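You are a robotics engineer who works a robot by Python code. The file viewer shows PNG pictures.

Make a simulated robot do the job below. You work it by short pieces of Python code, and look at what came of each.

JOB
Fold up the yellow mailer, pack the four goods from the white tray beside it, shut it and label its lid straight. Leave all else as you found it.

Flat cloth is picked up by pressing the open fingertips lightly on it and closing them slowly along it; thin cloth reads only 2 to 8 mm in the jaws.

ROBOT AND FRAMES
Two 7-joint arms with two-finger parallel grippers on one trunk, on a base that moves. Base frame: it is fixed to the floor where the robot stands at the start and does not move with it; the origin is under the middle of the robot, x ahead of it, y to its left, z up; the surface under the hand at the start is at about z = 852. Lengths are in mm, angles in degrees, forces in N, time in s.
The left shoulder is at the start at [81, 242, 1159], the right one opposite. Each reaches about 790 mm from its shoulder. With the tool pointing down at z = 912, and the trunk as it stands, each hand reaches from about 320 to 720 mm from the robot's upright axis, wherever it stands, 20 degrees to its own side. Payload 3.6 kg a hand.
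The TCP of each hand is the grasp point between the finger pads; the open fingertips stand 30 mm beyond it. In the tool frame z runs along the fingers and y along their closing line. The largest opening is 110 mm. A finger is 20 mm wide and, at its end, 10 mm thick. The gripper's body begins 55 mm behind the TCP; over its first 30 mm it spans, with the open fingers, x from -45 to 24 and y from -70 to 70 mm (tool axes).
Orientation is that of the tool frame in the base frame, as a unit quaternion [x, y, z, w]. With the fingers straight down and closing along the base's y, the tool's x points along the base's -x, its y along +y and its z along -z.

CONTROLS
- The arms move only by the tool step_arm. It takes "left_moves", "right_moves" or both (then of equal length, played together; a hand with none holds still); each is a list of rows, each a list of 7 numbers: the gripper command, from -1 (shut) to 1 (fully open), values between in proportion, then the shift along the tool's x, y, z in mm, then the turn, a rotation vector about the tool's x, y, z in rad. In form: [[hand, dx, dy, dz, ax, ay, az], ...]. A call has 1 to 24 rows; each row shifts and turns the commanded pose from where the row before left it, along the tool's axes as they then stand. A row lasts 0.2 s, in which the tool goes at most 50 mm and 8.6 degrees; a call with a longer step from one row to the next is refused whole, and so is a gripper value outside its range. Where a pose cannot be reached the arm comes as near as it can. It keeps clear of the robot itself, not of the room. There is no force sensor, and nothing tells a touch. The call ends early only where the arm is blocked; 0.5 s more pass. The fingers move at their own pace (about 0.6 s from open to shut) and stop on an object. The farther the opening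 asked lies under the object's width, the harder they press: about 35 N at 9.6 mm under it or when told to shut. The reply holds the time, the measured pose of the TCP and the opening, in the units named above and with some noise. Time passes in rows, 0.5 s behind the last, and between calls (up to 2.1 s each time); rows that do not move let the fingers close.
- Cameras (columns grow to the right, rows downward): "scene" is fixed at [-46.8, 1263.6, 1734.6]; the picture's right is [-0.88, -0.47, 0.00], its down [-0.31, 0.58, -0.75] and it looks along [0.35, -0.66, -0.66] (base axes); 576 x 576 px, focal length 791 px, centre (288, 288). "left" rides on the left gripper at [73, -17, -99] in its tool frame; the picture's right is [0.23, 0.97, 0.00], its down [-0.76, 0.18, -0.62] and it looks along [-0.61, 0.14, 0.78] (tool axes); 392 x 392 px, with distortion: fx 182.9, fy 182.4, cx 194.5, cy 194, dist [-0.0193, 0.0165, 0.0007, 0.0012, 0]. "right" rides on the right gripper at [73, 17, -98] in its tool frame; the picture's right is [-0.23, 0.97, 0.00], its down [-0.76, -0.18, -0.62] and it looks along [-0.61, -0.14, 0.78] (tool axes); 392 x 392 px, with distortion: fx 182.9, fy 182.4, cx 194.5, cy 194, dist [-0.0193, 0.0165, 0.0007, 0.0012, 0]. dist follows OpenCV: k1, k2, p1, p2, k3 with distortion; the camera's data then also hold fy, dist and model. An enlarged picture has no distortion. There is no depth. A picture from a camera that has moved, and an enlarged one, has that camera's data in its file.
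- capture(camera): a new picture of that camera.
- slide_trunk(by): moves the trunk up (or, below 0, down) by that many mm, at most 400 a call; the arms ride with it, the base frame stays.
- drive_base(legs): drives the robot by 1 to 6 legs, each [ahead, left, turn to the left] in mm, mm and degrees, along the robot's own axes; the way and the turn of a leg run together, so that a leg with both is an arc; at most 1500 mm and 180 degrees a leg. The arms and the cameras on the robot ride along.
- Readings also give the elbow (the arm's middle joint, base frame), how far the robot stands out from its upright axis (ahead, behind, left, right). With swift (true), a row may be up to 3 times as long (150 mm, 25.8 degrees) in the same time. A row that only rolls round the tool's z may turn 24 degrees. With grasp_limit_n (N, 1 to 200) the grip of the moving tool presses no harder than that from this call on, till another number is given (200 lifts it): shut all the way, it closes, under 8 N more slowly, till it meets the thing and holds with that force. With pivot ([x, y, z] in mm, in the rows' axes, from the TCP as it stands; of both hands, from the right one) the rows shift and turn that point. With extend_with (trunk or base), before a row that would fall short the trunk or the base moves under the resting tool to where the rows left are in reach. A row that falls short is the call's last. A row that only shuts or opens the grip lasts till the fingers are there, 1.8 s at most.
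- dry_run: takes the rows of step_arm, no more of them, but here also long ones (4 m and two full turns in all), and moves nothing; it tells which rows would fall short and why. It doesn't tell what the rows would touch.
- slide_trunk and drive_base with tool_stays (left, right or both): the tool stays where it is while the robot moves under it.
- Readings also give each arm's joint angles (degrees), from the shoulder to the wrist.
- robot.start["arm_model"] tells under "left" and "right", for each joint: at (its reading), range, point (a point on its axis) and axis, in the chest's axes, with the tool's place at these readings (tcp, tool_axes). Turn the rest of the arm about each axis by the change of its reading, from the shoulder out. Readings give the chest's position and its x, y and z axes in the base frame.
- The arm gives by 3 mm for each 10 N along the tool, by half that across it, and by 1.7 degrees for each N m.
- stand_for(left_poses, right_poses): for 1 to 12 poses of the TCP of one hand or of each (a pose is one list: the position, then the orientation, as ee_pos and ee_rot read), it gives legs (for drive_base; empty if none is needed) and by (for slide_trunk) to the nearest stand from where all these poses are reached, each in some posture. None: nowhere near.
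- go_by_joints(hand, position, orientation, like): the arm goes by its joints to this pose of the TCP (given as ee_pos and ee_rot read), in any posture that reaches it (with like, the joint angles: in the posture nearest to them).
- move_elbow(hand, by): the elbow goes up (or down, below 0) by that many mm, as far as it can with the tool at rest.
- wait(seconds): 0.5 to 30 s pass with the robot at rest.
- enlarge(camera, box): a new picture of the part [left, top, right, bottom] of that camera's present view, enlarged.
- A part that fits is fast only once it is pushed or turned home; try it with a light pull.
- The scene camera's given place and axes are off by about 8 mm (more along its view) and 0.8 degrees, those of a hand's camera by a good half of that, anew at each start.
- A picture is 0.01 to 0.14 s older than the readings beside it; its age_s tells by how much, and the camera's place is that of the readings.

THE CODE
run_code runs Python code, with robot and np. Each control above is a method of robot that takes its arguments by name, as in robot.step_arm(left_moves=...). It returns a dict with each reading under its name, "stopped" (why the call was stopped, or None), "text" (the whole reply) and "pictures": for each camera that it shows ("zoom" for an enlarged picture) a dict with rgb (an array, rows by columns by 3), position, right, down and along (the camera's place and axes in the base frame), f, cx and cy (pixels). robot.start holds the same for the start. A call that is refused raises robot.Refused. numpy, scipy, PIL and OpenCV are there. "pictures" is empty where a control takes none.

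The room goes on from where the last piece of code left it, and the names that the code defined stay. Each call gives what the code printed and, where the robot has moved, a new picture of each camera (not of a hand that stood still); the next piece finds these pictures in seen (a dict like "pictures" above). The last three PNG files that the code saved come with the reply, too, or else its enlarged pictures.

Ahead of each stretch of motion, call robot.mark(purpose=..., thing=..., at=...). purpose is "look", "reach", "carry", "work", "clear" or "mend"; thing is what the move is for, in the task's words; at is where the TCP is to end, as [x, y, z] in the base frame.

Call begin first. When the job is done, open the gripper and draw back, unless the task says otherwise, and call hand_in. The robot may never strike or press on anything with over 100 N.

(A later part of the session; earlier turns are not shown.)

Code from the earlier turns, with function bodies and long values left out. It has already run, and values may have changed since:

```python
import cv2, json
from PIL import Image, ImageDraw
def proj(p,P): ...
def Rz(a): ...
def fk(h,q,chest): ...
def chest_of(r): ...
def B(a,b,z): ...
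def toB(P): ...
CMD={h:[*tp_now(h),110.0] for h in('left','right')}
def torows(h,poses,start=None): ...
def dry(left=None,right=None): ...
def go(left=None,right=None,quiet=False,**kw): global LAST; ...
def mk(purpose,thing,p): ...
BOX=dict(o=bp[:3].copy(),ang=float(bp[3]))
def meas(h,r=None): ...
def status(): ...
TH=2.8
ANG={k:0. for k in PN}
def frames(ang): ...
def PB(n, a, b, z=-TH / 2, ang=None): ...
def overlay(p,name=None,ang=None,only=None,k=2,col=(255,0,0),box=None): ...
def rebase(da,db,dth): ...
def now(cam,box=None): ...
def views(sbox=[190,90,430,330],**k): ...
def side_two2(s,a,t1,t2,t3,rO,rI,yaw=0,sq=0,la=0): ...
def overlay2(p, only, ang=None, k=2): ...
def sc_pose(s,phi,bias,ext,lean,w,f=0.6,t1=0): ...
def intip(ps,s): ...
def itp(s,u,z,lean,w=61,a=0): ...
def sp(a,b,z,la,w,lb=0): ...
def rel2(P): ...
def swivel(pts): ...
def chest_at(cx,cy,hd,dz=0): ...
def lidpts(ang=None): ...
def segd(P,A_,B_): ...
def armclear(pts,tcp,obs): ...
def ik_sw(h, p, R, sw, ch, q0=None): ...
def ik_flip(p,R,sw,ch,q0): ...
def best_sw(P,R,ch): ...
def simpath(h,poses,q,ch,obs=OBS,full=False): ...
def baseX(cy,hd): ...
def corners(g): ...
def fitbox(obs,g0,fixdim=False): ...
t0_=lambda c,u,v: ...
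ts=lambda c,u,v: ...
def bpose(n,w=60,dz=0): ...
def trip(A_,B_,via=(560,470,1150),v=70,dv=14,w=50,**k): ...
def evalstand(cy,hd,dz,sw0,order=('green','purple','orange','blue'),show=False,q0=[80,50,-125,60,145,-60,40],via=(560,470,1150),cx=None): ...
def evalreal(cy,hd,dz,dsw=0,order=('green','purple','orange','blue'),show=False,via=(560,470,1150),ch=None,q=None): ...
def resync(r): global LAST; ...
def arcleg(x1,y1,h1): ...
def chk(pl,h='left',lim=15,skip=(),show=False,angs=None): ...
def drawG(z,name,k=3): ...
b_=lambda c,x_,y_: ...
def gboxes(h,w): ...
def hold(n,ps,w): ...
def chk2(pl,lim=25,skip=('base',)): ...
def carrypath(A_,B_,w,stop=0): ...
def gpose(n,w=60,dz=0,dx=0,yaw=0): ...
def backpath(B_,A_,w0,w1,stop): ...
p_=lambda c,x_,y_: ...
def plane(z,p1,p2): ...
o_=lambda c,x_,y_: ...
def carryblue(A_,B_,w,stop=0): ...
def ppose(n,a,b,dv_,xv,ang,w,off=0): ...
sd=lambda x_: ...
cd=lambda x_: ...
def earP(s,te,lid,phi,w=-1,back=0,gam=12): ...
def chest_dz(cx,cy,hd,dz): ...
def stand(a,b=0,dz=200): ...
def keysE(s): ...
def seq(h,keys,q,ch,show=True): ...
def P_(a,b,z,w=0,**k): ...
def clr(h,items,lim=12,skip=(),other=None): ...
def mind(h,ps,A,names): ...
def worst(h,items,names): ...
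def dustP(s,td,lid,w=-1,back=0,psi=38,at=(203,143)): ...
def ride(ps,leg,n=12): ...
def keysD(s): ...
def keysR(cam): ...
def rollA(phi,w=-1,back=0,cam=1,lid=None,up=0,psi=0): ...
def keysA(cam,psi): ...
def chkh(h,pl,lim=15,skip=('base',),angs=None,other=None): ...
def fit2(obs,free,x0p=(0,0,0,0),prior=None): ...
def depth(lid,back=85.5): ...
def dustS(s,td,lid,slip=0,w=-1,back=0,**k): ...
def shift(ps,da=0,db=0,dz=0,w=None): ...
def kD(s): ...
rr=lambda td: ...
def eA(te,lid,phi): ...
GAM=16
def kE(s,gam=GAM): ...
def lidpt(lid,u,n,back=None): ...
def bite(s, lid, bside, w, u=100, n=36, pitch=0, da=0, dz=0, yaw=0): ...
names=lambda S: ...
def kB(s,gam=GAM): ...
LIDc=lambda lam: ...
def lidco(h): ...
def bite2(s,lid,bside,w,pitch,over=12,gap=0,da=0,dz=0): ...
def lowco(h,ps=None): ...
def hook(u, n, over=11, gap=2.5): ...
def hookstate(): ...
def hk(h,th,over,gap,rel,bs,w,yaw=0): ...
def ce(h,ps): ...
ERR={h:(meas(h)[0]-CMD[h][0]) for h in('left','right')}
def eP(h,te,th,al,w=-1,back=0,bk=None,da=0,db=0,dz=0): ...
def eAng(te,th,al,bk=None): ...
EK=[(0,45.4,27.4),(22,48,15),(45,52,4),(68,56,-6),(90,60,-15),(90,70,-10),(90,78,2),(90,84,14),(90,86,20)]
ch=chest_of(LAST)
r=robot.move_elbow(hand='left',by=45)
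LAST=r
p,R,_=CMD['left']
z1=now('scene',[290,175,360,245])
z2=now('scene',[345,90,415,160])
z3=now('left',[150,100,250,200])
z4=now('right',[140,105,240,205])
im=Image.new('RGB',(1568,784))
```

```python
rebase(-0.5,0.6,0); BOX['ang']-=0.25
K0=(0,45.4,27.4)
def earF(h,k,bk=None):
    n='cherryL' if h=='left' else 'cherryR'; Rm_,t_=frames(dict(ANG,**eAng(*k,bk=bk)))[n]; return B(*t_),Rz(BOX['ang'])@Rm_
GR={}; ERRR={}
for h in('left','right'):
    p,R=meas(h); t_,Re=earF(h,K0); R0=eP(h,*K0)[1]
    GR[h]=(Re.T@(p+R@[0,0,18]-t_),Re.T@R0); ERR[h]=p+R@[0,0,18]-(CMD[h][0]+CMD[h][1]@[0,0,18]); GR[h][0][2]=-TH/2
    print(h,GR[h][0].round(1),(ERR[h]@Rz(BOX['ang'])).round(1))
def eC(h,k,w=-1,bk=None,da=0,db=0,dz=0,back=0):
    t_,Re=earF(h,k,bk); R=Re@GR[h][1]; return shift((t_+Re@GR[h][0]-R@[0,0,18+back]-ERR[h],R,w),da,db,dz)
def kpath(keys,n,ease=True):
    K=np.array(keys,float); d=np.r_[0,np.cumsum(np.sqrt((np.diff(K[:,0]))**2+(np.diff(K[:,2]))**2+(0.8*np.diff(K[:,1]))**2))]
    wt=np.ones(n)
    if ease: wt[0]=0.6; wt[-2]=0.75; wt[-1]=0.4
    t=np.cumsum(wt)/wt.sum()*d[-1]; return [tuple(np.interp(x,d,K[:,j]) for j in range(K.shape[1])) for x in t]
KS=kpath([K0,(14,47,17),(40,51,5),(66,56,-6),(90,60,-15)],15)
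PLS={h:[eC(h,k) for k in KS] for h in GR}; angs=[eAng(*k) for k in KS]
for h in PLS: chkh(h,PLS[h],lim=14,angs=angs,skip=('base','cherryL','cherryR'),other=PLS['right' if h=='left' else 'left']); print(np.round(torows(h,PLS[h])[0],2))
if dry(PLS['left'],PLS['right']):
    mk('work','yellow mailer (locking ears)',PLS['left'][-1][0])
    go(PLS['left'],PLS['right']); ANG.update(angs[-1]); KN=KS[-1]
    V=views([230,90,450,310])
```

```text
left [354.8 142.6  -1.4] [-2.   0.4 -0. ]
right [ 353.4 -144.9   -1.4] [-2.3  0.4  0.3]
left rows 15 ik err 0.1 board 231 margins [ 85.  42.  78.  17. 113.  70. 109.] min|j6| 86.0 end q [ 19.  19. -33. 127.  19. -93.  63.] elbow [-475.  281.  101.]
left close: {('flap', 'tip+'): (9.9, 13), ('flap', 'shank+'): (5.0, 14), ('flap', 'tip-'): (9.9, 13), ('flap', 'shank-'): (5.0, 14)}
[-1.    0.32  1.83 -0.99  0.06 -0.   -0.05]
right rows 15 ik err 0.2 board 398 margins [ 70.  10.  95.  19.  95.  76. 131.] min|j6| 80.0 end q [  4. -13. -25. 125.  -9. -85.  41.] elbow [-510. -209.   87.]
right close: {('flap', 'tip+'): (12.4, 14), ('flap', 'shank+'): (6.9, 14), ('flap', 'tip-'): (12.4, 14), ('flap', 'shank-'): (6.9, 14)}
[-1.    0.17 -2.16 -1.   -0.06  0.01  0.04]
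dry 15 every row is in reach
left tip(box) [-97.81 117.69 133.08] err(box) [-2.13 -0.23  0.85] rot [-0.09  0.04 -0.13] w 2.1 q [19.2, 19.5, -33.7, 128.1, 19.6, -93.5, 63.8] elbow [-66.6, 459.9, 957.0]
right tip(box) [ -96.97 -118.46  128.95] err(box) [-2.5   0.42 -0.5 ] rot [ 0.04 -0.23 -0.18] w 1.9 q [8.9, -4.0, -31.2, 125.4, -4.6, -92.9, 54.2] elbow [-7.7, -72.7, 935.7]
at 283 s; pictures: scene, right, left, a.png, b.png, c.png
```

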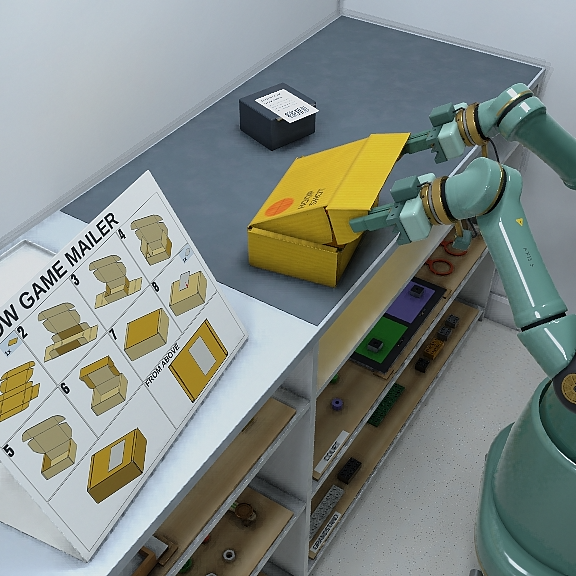

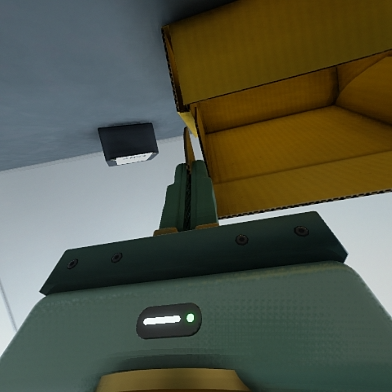

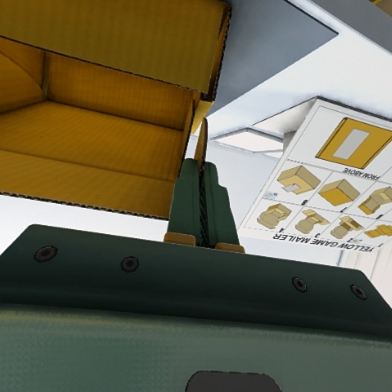

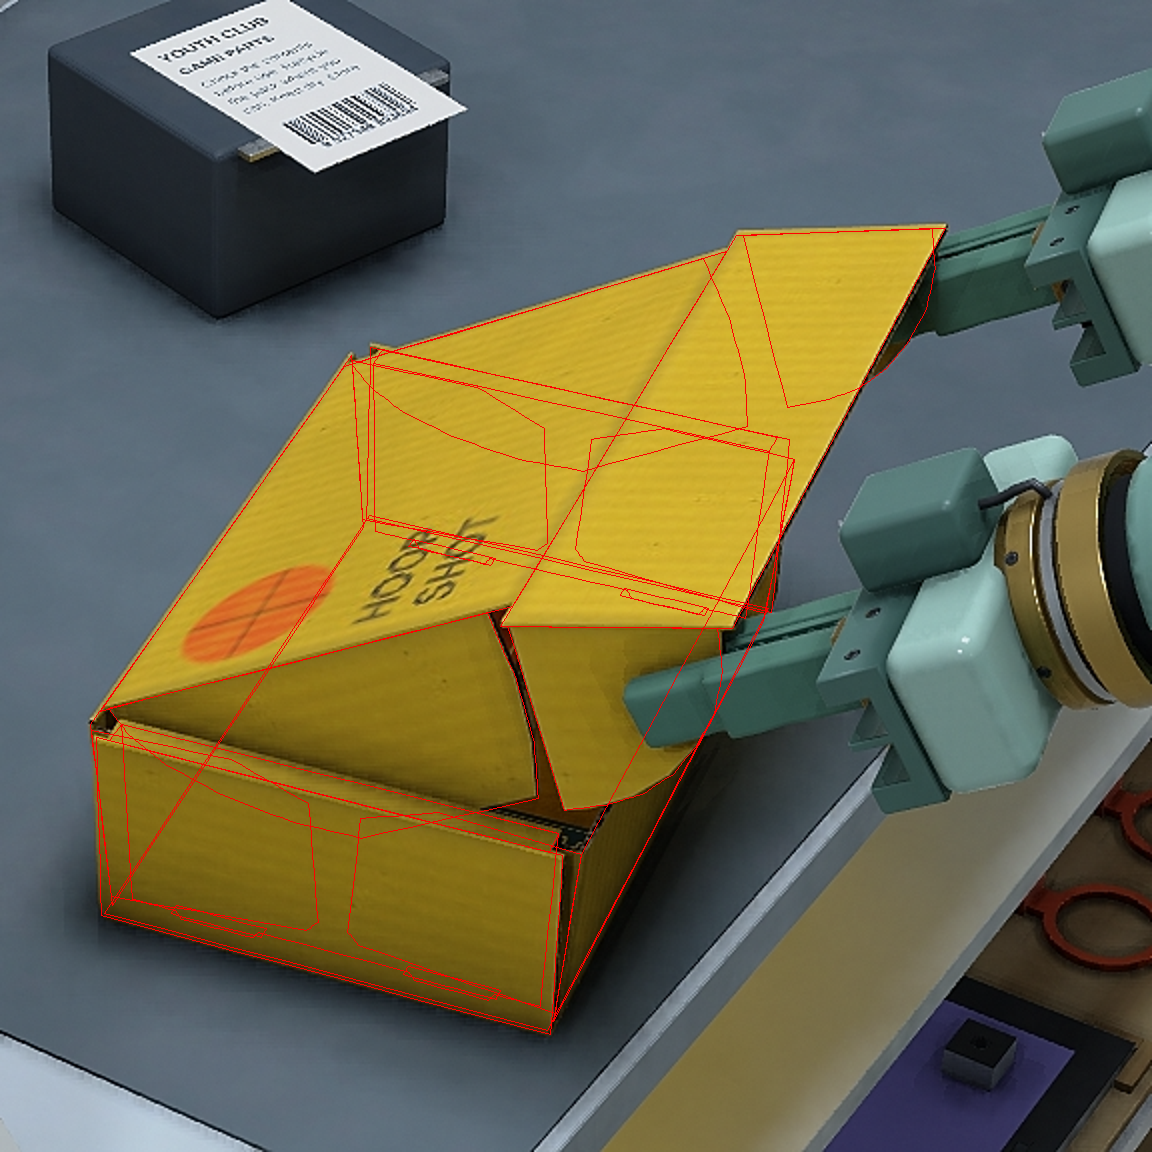

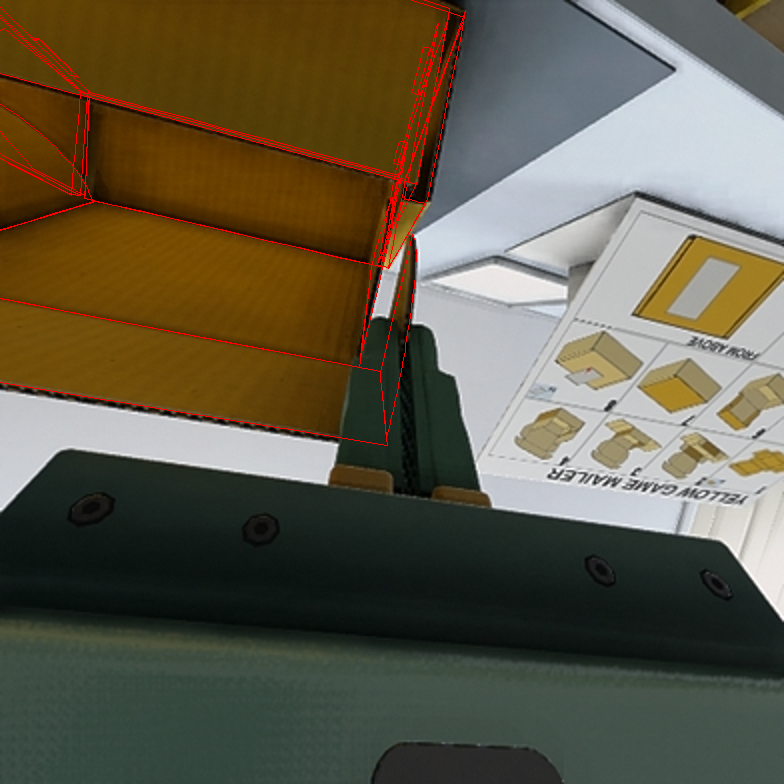

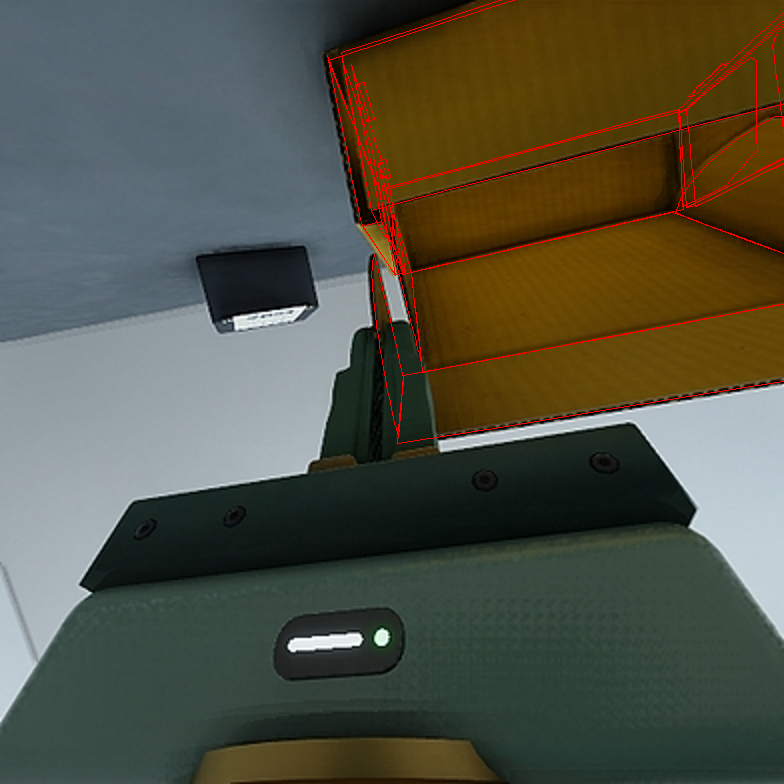

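```python
def frontview(h,a=-78,zc=72,half=20,sc=19,gamma=0.55,name=None,pic=None):
    s_=1 if h=='left' else -1; bc=s_*118.4
    if pic is None:
        full=now(h); uv=proj(full,np.array([B(a,bc+i*half,zc+j*half) for i in(-1,1) for j in(-1,1)])); c=uv.mean(0); r=max((uv.max(0)-uv.min(0)).max()/2+3,30)
        c=np.clip(c,r,392-r); pic=now(h,[int(c[0]-r),int(c[1]-r),int(c[0]+r),int(c[1]+r)])
    n=int(2*half*sc); bb=bc+half-(np.arange(n)+.5)/sc; zz=zc+half-(np.arange(n)+.5)/sc; Bb,Zz=np.meshgrid(bb,zz)
    W=BOX['o']+np.stack([np.full(Bb.size,a),Bb.ravel(),Zz.ravel()],1)@Rz(BOX['ang']).T; uv=proj(pic,W).reshape(n,n,2).astype(np.float32)-0.5
    im=cv2.remap(pic['rgb'],uv[...,0],uv[...,1],cv2.INTER_CUBIC); im=(255*(im/255.)**gamma).astype(np.uint8); im=Image.fromarray(im); d=ImageDraw.Draw(im)
    for b in range(int(np.ceil(bc-half)),int(bc+half)+1):
        x=(bc+half-b)*sc; L_=16 if b%5==0 else 7; d.line([(x,0),(x,L_)],fill=(255,0,0)); d.line([(x,n-L_),(x,n)],fill=(255,0,0))
        if b%5==0: d.text((x+2,18),str(b),fill=(255,0,0))
    for z in range(int(np.ceil(zc-half)),int(zc+half)+1):
        y=(zc+half-z)*sc; L_=16 if z%5==0 else 7; d.line([(0,y),(L_,y)],fill=(255,0,0))
        if z%5==0: d.text((18,y-5),str(z),fill=(255,0,0))
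    if name: im.save(name)
    print(h,'camera (box)',toB(pic['position']).round(1)); return im,pic
fl=frontview('left',zc=78,name='a.png'); fr=frontview('right',zc=78,name='b.png')
z1=now('scene',[315,225,360,270]); overlay(z1,'c.png',only=['cherry','outer','front'])
```

```text
left camera (box) [-237.9   99.5  135.3]
right camera (box) [-255.6  -97.3  129.8]
at 283 s; pictures: a.png, b.png, c.png
```

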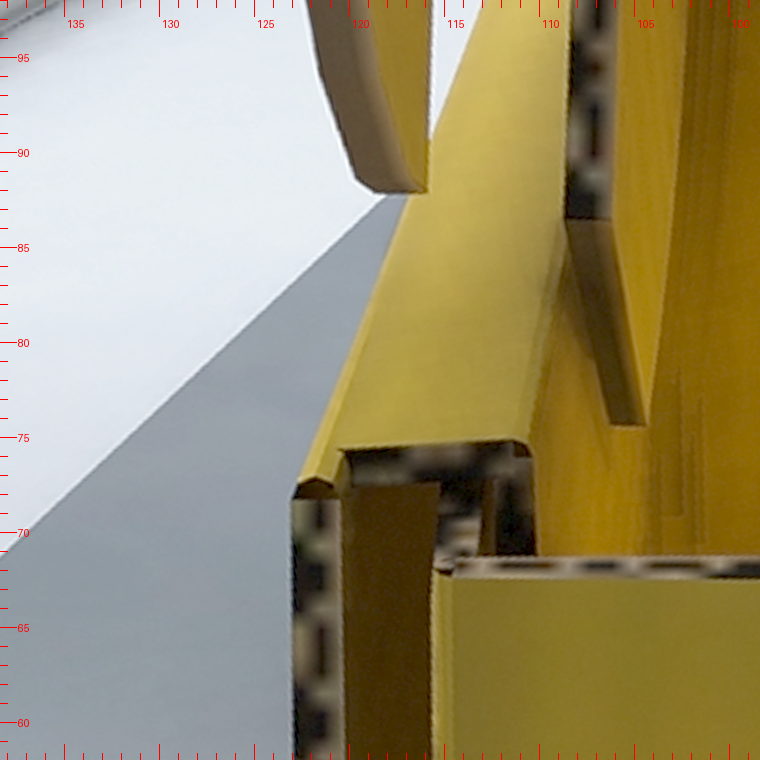

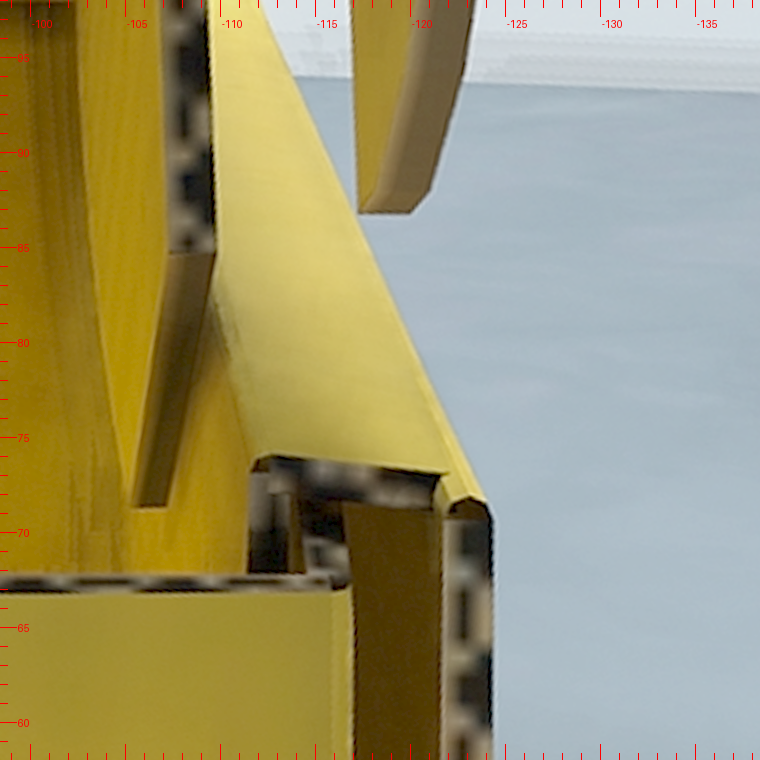

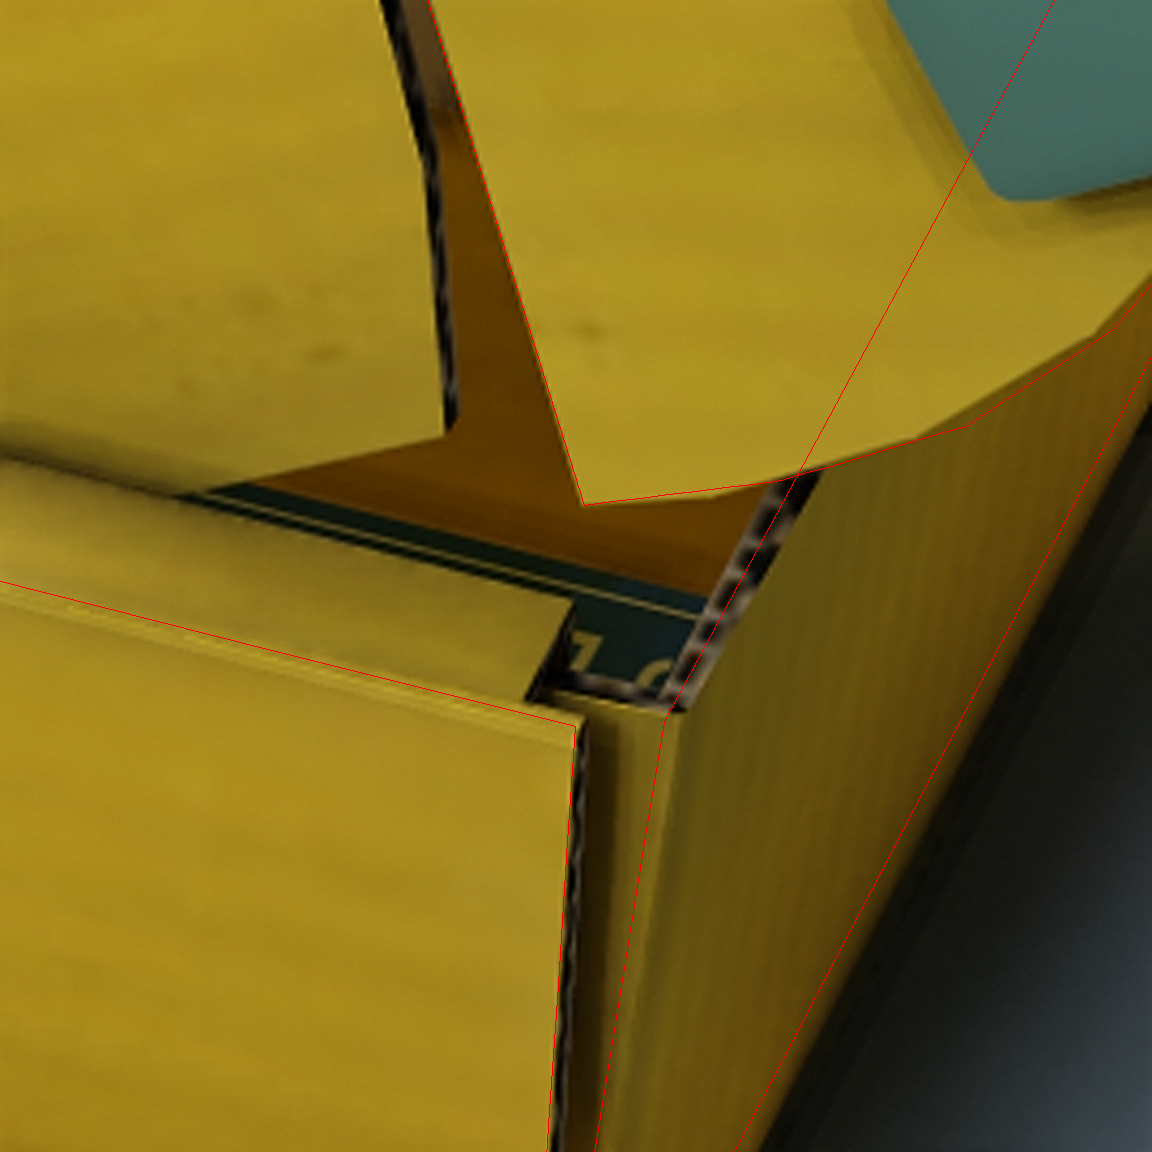

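```python
from scipy.optimize import brentq
def edge_margin(th,al,bk):
    A=dict(ANG,**eAng(90,th,al,bk)); P1=PB('cherryL',306.3,118.4,ang=A); P2=PB('cherryL',310.5,184.3,ang=A); d=(P2-P1)[[0,2]]; d/=np.linalg.norm(d); nrm=np.array([-d[1],d[0]])
    return min((np.array([-72.8,z])-P1[[0,2]])@nrm for z in(70.4,74))
def al_for(th,bk,m): return brentq(lambda al:edge_margin(th,al,bk)-m,-40,70)
for bk in(85.4,87.5,89.5):
    print(bk,[(th,round(al_for(th,bk,3.5),1),PB('cherryL',310.5,184.3,ang=dict(ANG,**eAng(90,th,al_for(th,bk,3.5),bk)))[[0,2]].round().tolist()) for th in(62,66,70,74,78,81,84,86)])
S1=[(61.5,-15,85.4),(64,-14.2,85.6),(66.5,-12.3,86),(69,-9.8,86.4),(70.5,-8,86.7)]
print([round(edge_margin(*k),1) for k in S1],[round(edge_margin(k[0],k[1],k[2]),1) for k in S1])
PLS={h:[eC(h,(90,th,al),bk=bk) for th,al,bk in S1] for h in GR}
if dry(PLS['left'],PLS['right']):
    mk('work','yellow mailer (locking ears into slots)',PLS['left'][-1][0])
    go(PLS['left'],PLS['right']); KN=(90,)+S1[-1][:2]; ANG.update(eAng(*KN,bk=S1[-1][2]))
    fl=frontview('left',zc=68,name='a.png'); fr=frontview('right',zc=68,name='b.png')
    z1=now('scene',[240,160,380,300]); overlay(z1,'c.png',only=['cherry','outer','front','back','lid','flap'])
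```

```text
85.4 [(62, -11.4, [-75.0, 81.0]), (66, -9.5, [-77.0, 70.0]), (70, -7.7, [-79.0, 60.0]), (74, -5.9, [-81.0, 49.0]), (78, -4.2, [-81.0, 38.0]), (81, -3.2, [-82.0, 30.0]), (84, -2.8, [-82.0, 22.0]), (86, -3.8, [-84.0, 16.0])]
87.5 [(62, -9.4, [-75.0, 80.0]), (66, -7.1, [-77.0, 70.0]), (70, -4.7, [-79.0, 59.0]), (74, -2.1, [-79.0, 48.0]), (78, 1.0, [-78.0, 37.0]), (81, 3.9, [-76.0, 29.0]), (84, 7.6, [-73.0, 21.0]), (86, 11.7, [-69.0, 16.0])]
89.5 [(62, -7.4, [-75.0, 80.0]), (66, -4.7, [-77.0, 69.0]), (70, -1.8, [-78.0, 59.0]), (74, 1.6, [-77.0, 48.0]), (78, 5.7, [-75.0, 37.0]), (81, 9.7, [-72.0, 29.0]), (84, 15.9, [-66.0, 22.0]), (86, 23.1, [-58.0, 19.0])]
[np.float64(7.7), np.float64(8.1), np.float64(7.4), np.float64(6.3), np.float64(5.6)] [np.float64(7.7), np.float64(8.1), np.float64(7.4), np.float64(6.3), np.float64(5.6)]
dry 5 every row is in reach
left tip(box) [-109.93  118.71  102.31] err(box) [-3.05  0.71  1.1 ] rot [ 0.17 -0.05 -0.08] w 2.1 q [12.6, 24.5, -38.4, 126.0, 1.2, -76.2, 67.3] elbow [-103.1, 476.9, 955.2]
right tip(box) [-108.25 -118.27   98.83] err(box) [-2.81  0.52  0.41] rot [-0.22 -0.06  0.16] w 1.9 q [4.0, 3.6, -36.3, 122.5, -17.5, -78.6, 61.8] elbow [-26.4, -120.6, 926.7]
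left camera (box) [-249.2  100.5   87.2]
right camera (box) [-265.9  -98.    80.7]
at 284 s; pictures: scene, right, left, a.png, b.png, c.png
```

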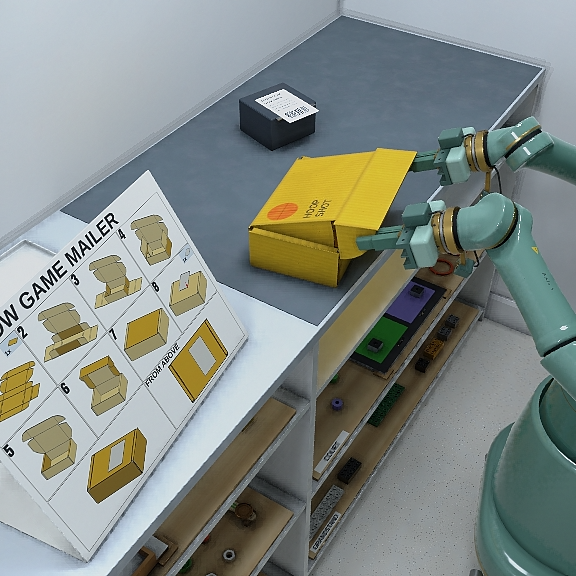

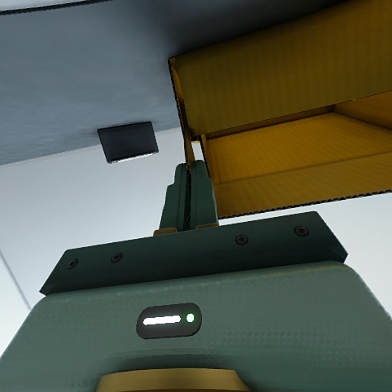

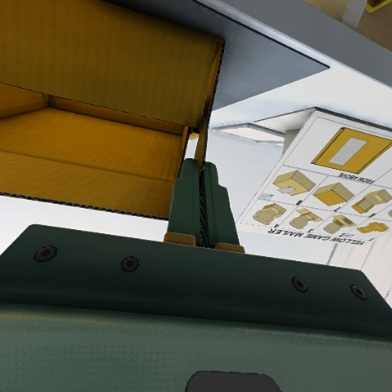

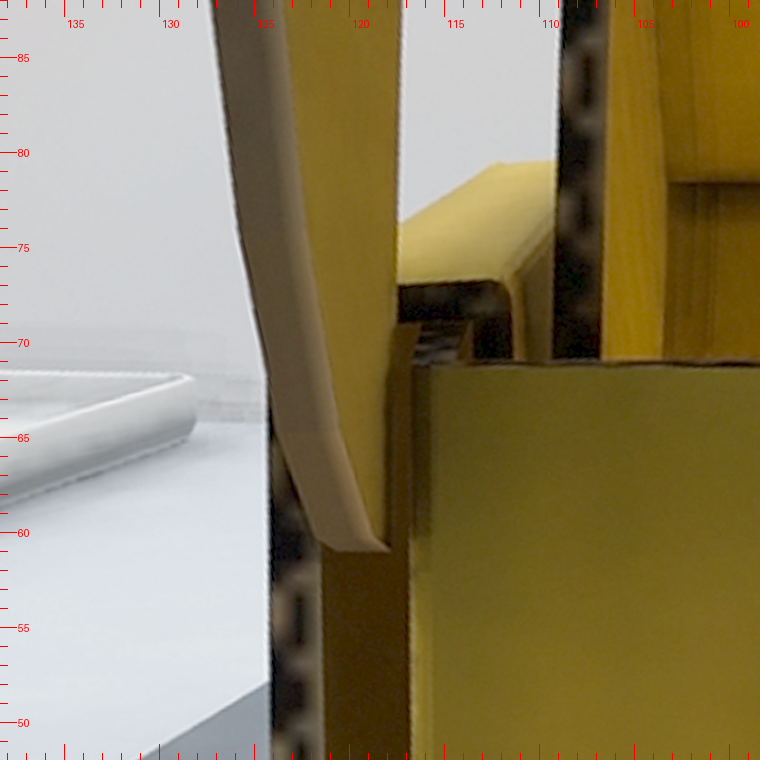

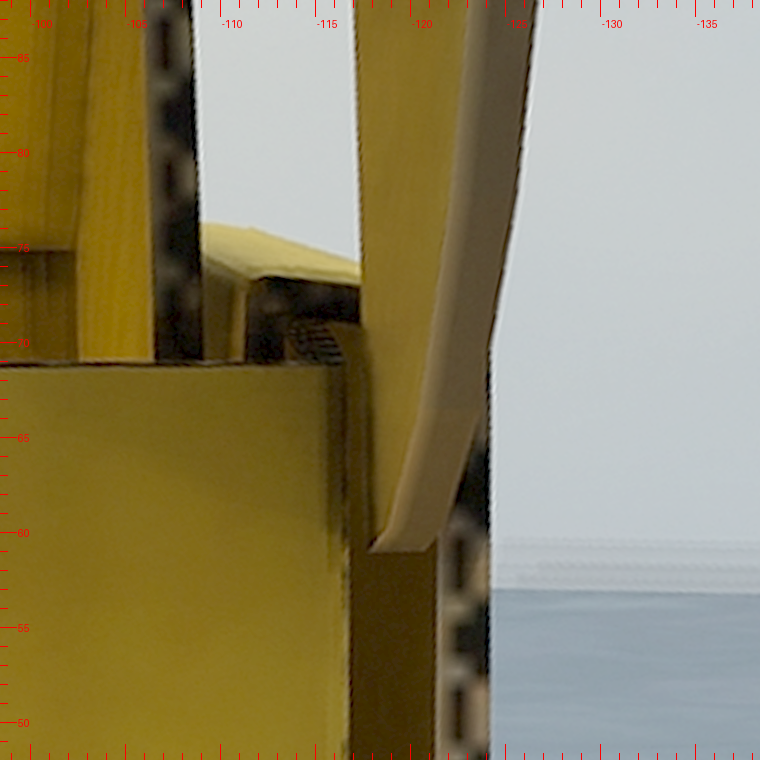

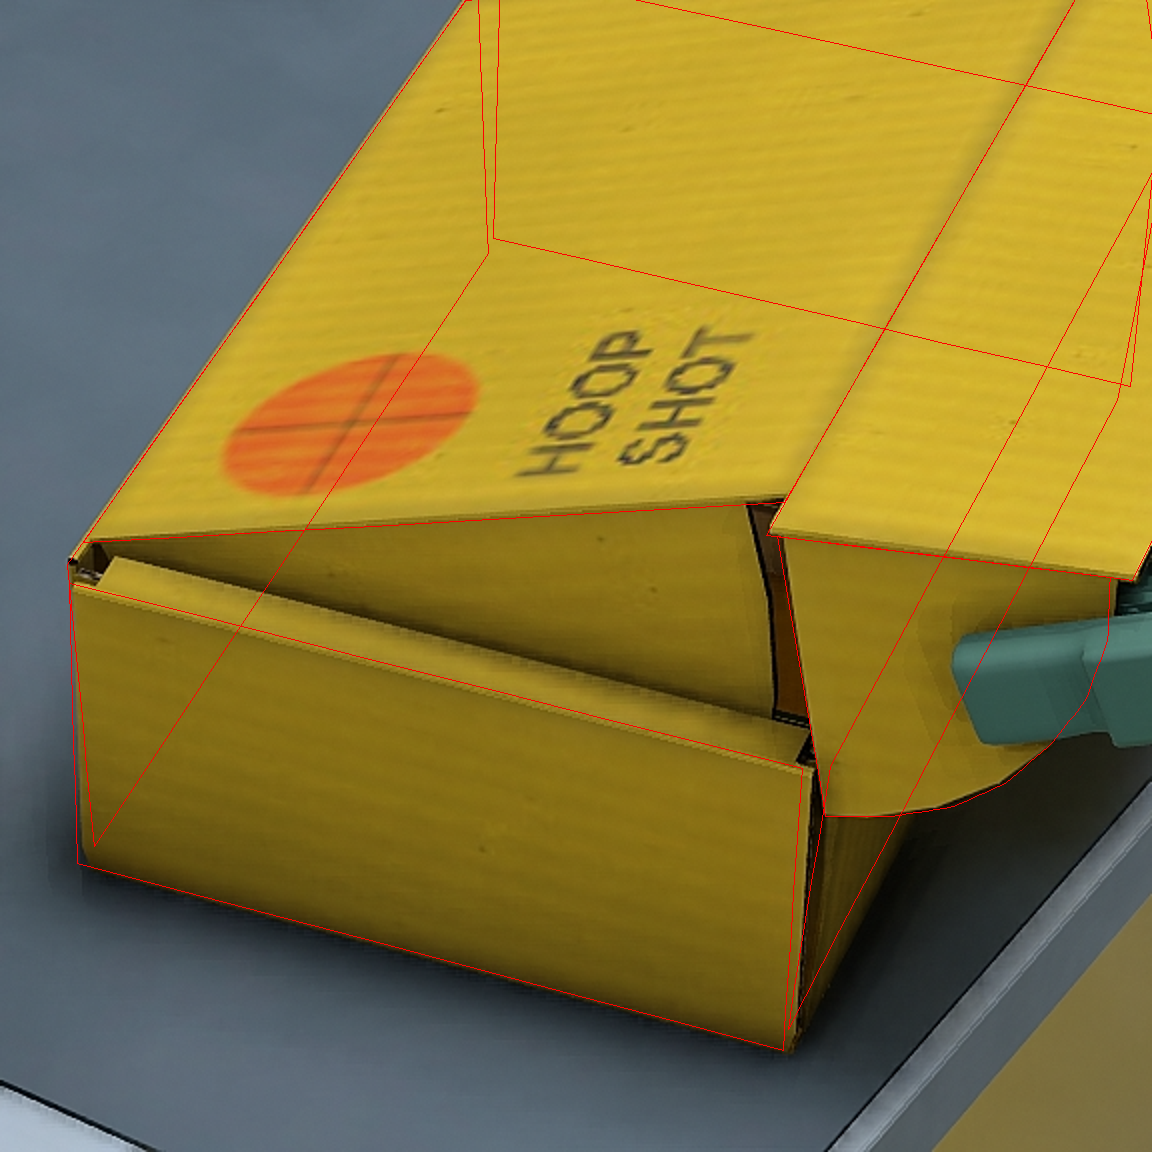

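```python
rebase(-1.7,0,0); ANG['back']=85.4
S2=[(72,-6,),(75,-3.2),(78.5,-0.8),(81.5,1.5),(83.5,4.5),(85,9)]
print([round(edge_margin(th,al,85.4),1) for th,al in S2])
PLS={h:[eC(h,(90.3,th,al)) for th,al in S2] for h in GR}; angs=[eAng(90,*k) for k in S2]
for h in PLS: chkh(h,PLS[h],lim=25,angs=angs,skip=('base','cherryL','cherryR','flap'),other=PLS['right' if h=='left' else 'left']); print(np.round(torows(h,PLS[h])[0],2))
if dry(PLS['left'],PLS['right']):
    mk('work','yellow mailer (locking ears into slots)',PLS['left'][-1][0])
    go(PLS['left'],PLS['right']); KN=(90.3,)+S2[-1]; ANG.update(eAng(*KN))
    fl=frontview('left',zc=30,name='a.png'); fr=frontview('right',zc=30,name='b.png')
    z1=now('scene',[240,160,380,300]); overlay(z1,'c.png',only=['cherry','outer','front','back','lid','flap'])
```

```text
[np.float64(2.9), np.float64(2.0), np.float64(1.9), np.float64(1.9), np.float64(1.6), np.float64(1.0)]
left rows 6 ik err 0.0 board 258 margins [ 71.  47. 106.  20. 117.  92.  82.] min|j6| 47.0 end q [  5.  24. -41. 109. -47. -47.  90.] elbow [-552.  296.   94.]
left close: {('table', 'cam'): (-32.5, 5), ('front', 'tip+'): (22.2, 5), ('front', 'tip-'): (22.1, 5), ('fearL', 'tip+'): (22.2, 5), ('fearL', 'tip-'): (22.1, 5), ('table', 'brk'): (3.8, 5)}
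[-1.    6.25 -0.1   1.7   0.   -0.03 -0.01]
right rows 6 ik err 0.0 board 424 margins [ 67.  28. 105.  23. 108.  89.  80.] min|j6| 57.0 end q [  1.  10. -42. 106. -56. -57.  92.] elbow [-519. -331.   76.]
right close: {('front', 'tip+'): (20.2, 5), ('front', 'tip-'): (20.4, 5), ('fearR', 'tip+'): (20.2, 5), ('fearR', 'tip-'): (20.4, 5), ('table', 'cam'): (-34.8, 5), ('outerR', 'tip+'): (23.5, 5), ('outerR', 'tip-'): (23.4, 5), ('table', 'brk'): (1.5, 5)}
[-1.    6.18  0.11  1.77 -0.   -0.03  0.01]
dry 6 every row is in reach
left tip(box) [-107.29  117.88   51.01] err(box) [-1.95  0.02 -0.26] rot [ 0.24 -0.12 -0.03] w 2.1 q [4.8, 24.5, -41.6, 109.8, -47.2, -48.1, 91.5] elbow [-145.5, 464.8, 950.6]
right tip(box) [-104.9  -118.83   48.88] err(box) [-1.69 -0.11  0.08] rot [-0.27  0.1  -0.1 ] w 1.9 q [1.4, 10.5, -42.2, 106.0, -55.4, -58.2, 91.9] elbow [-35.5, -163.3, 932.9]
left camera (box) [-236.    99.4   -4.3]
right camera (box) [-250.6  -97.8  -13.9]
at 286 s; pictures: scene, right, left, a.png, b.png, c.png
```

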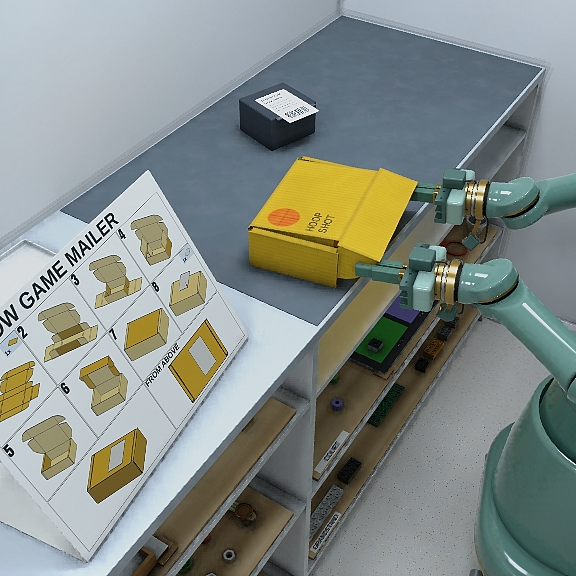

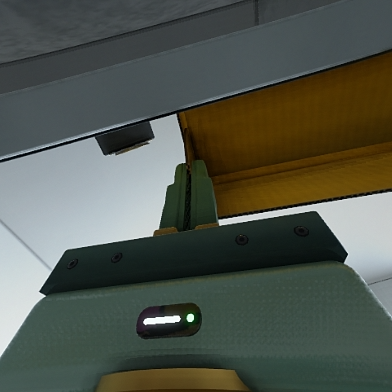

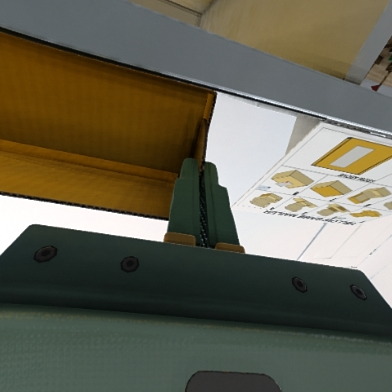

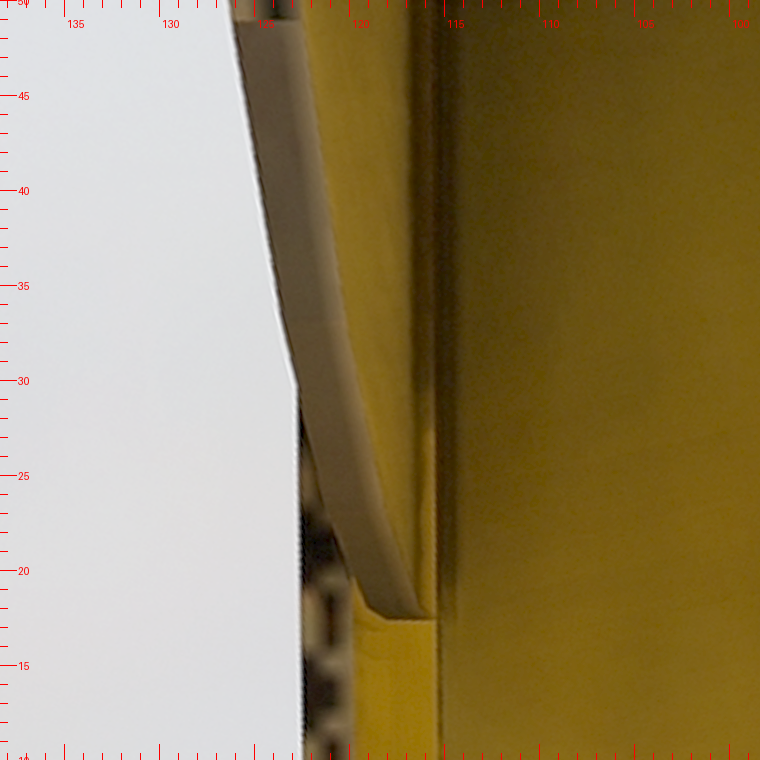

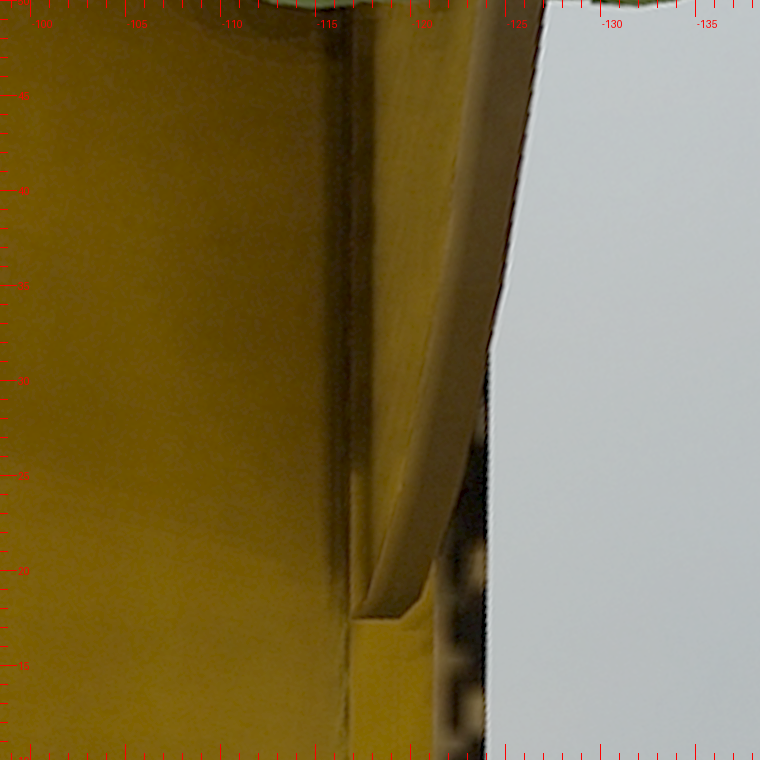

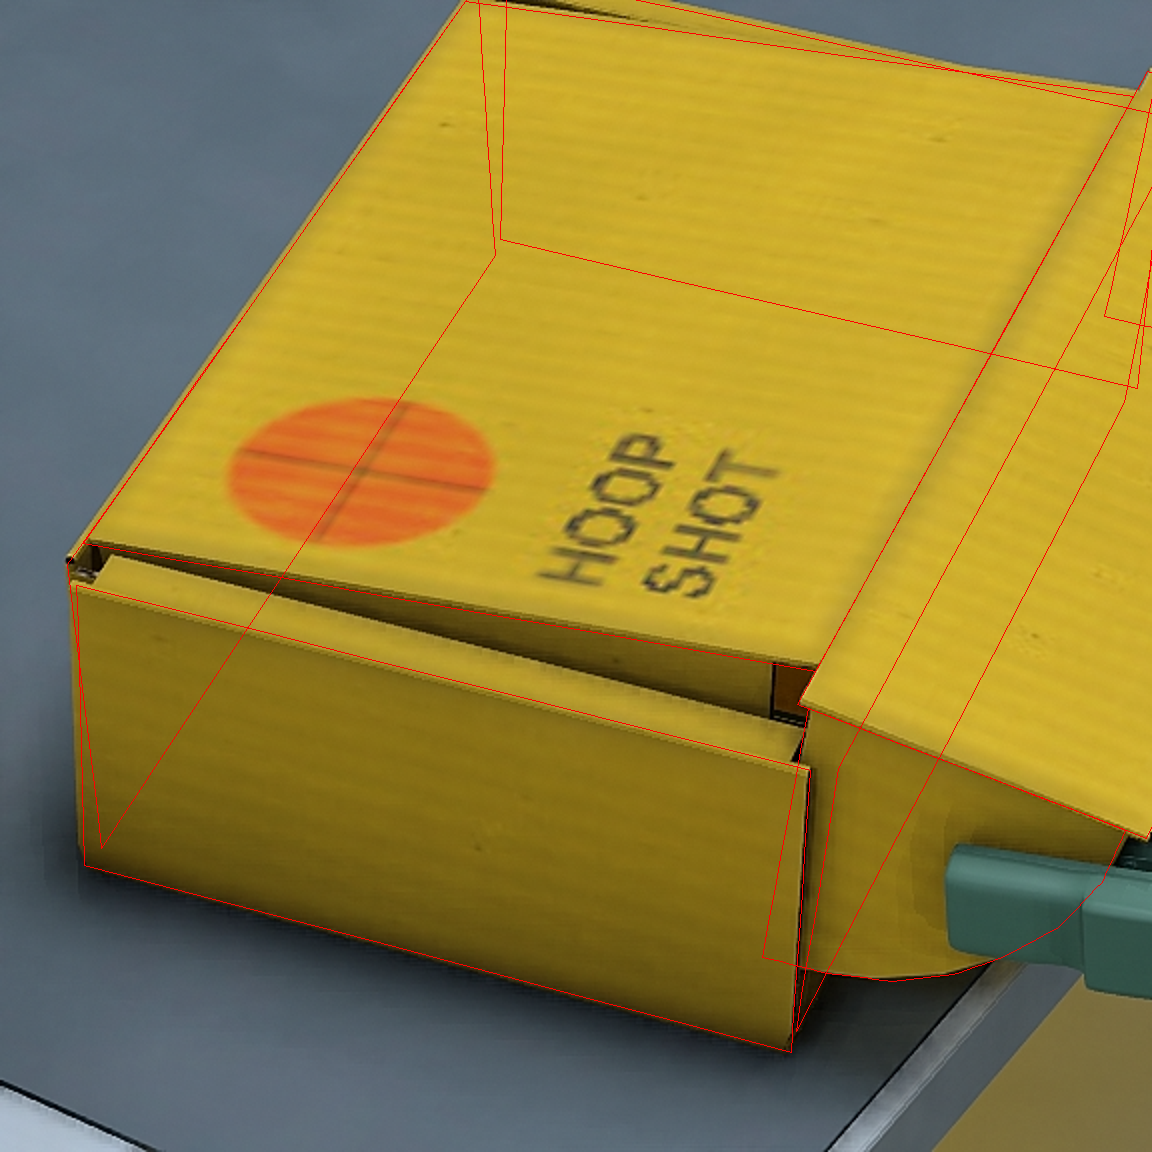

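```python
S3=[(85.5,13),(85.9,18),(86,21)]
print([round(edge_margin(th,al,85.4),1) for th,al in S3])
PLS={h:[eC(h,(90.2,th,al)) for th,al in S3] for h in GR}; angs=[eAng(90,*k) for k in S3]
for h in PLS: print(worst(h,list(zip(PLS[h],angs)),['bench','front','outer'+h[0].upper()]))
ok=all(worst(h,list(zip(PLS[h],angs)),['bench'])['bench'][0]>12 for h in PLS)
if ok and dry(PLS['left'],PLS['right']):
    mk('work','yellow mailer (locking ears into slots)',PLS['left'][-1][0])
    go(PLS['left'],PLS['right']); KN=(90.2,)+S3[-1]; ANG.update(eAng(*KN))
    z1=now('scene',[240,160,380,300]); overlay(z1,'a.png',only=['cherry','outer','front','back','lid','flap'])
    z2=now('scene',[350,140,490,280]); overlay(z2,'b.png',only=['cherry','outer','front','back','lid','flap'])
```

```text
[np.float64(0.3), np.float64(-0.4), np.float64(-0.9)]
{'bench': (35, 'tip-'), 'front': (17, 'tip-'), 'outerL': (18, 'tip+')}
{'bench': (16, 'body'), 'front': (15, 'tip+'), 'outerR': (16, 'tip-')}
dry 3 every row is in reach
left tip(box) [-99.15 118.76  41.46] err(box) [-1.27  0.86 -0.62] rot [ 0.06 -0.06 -0.01] w 2.1 q [5.8, 21.8, -42.7, 96.8, -80.0, -46.4, 121.2] elbow [-139.2, 454.2, 946.9]
right tip(box) [ -96.84 -118.03   39.22] err(box) [-1.5   0.8  -0.82] rot [ 0.21  0.13 -0.21] w 1.9 q [4.4, 10.8, -45.0, 93.2, -78.1, -59.3, 117.2] elbow [-19.1, -152.8, 930.5]
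at 287 s; pictures: scene, right, left, a.png, b.png
```

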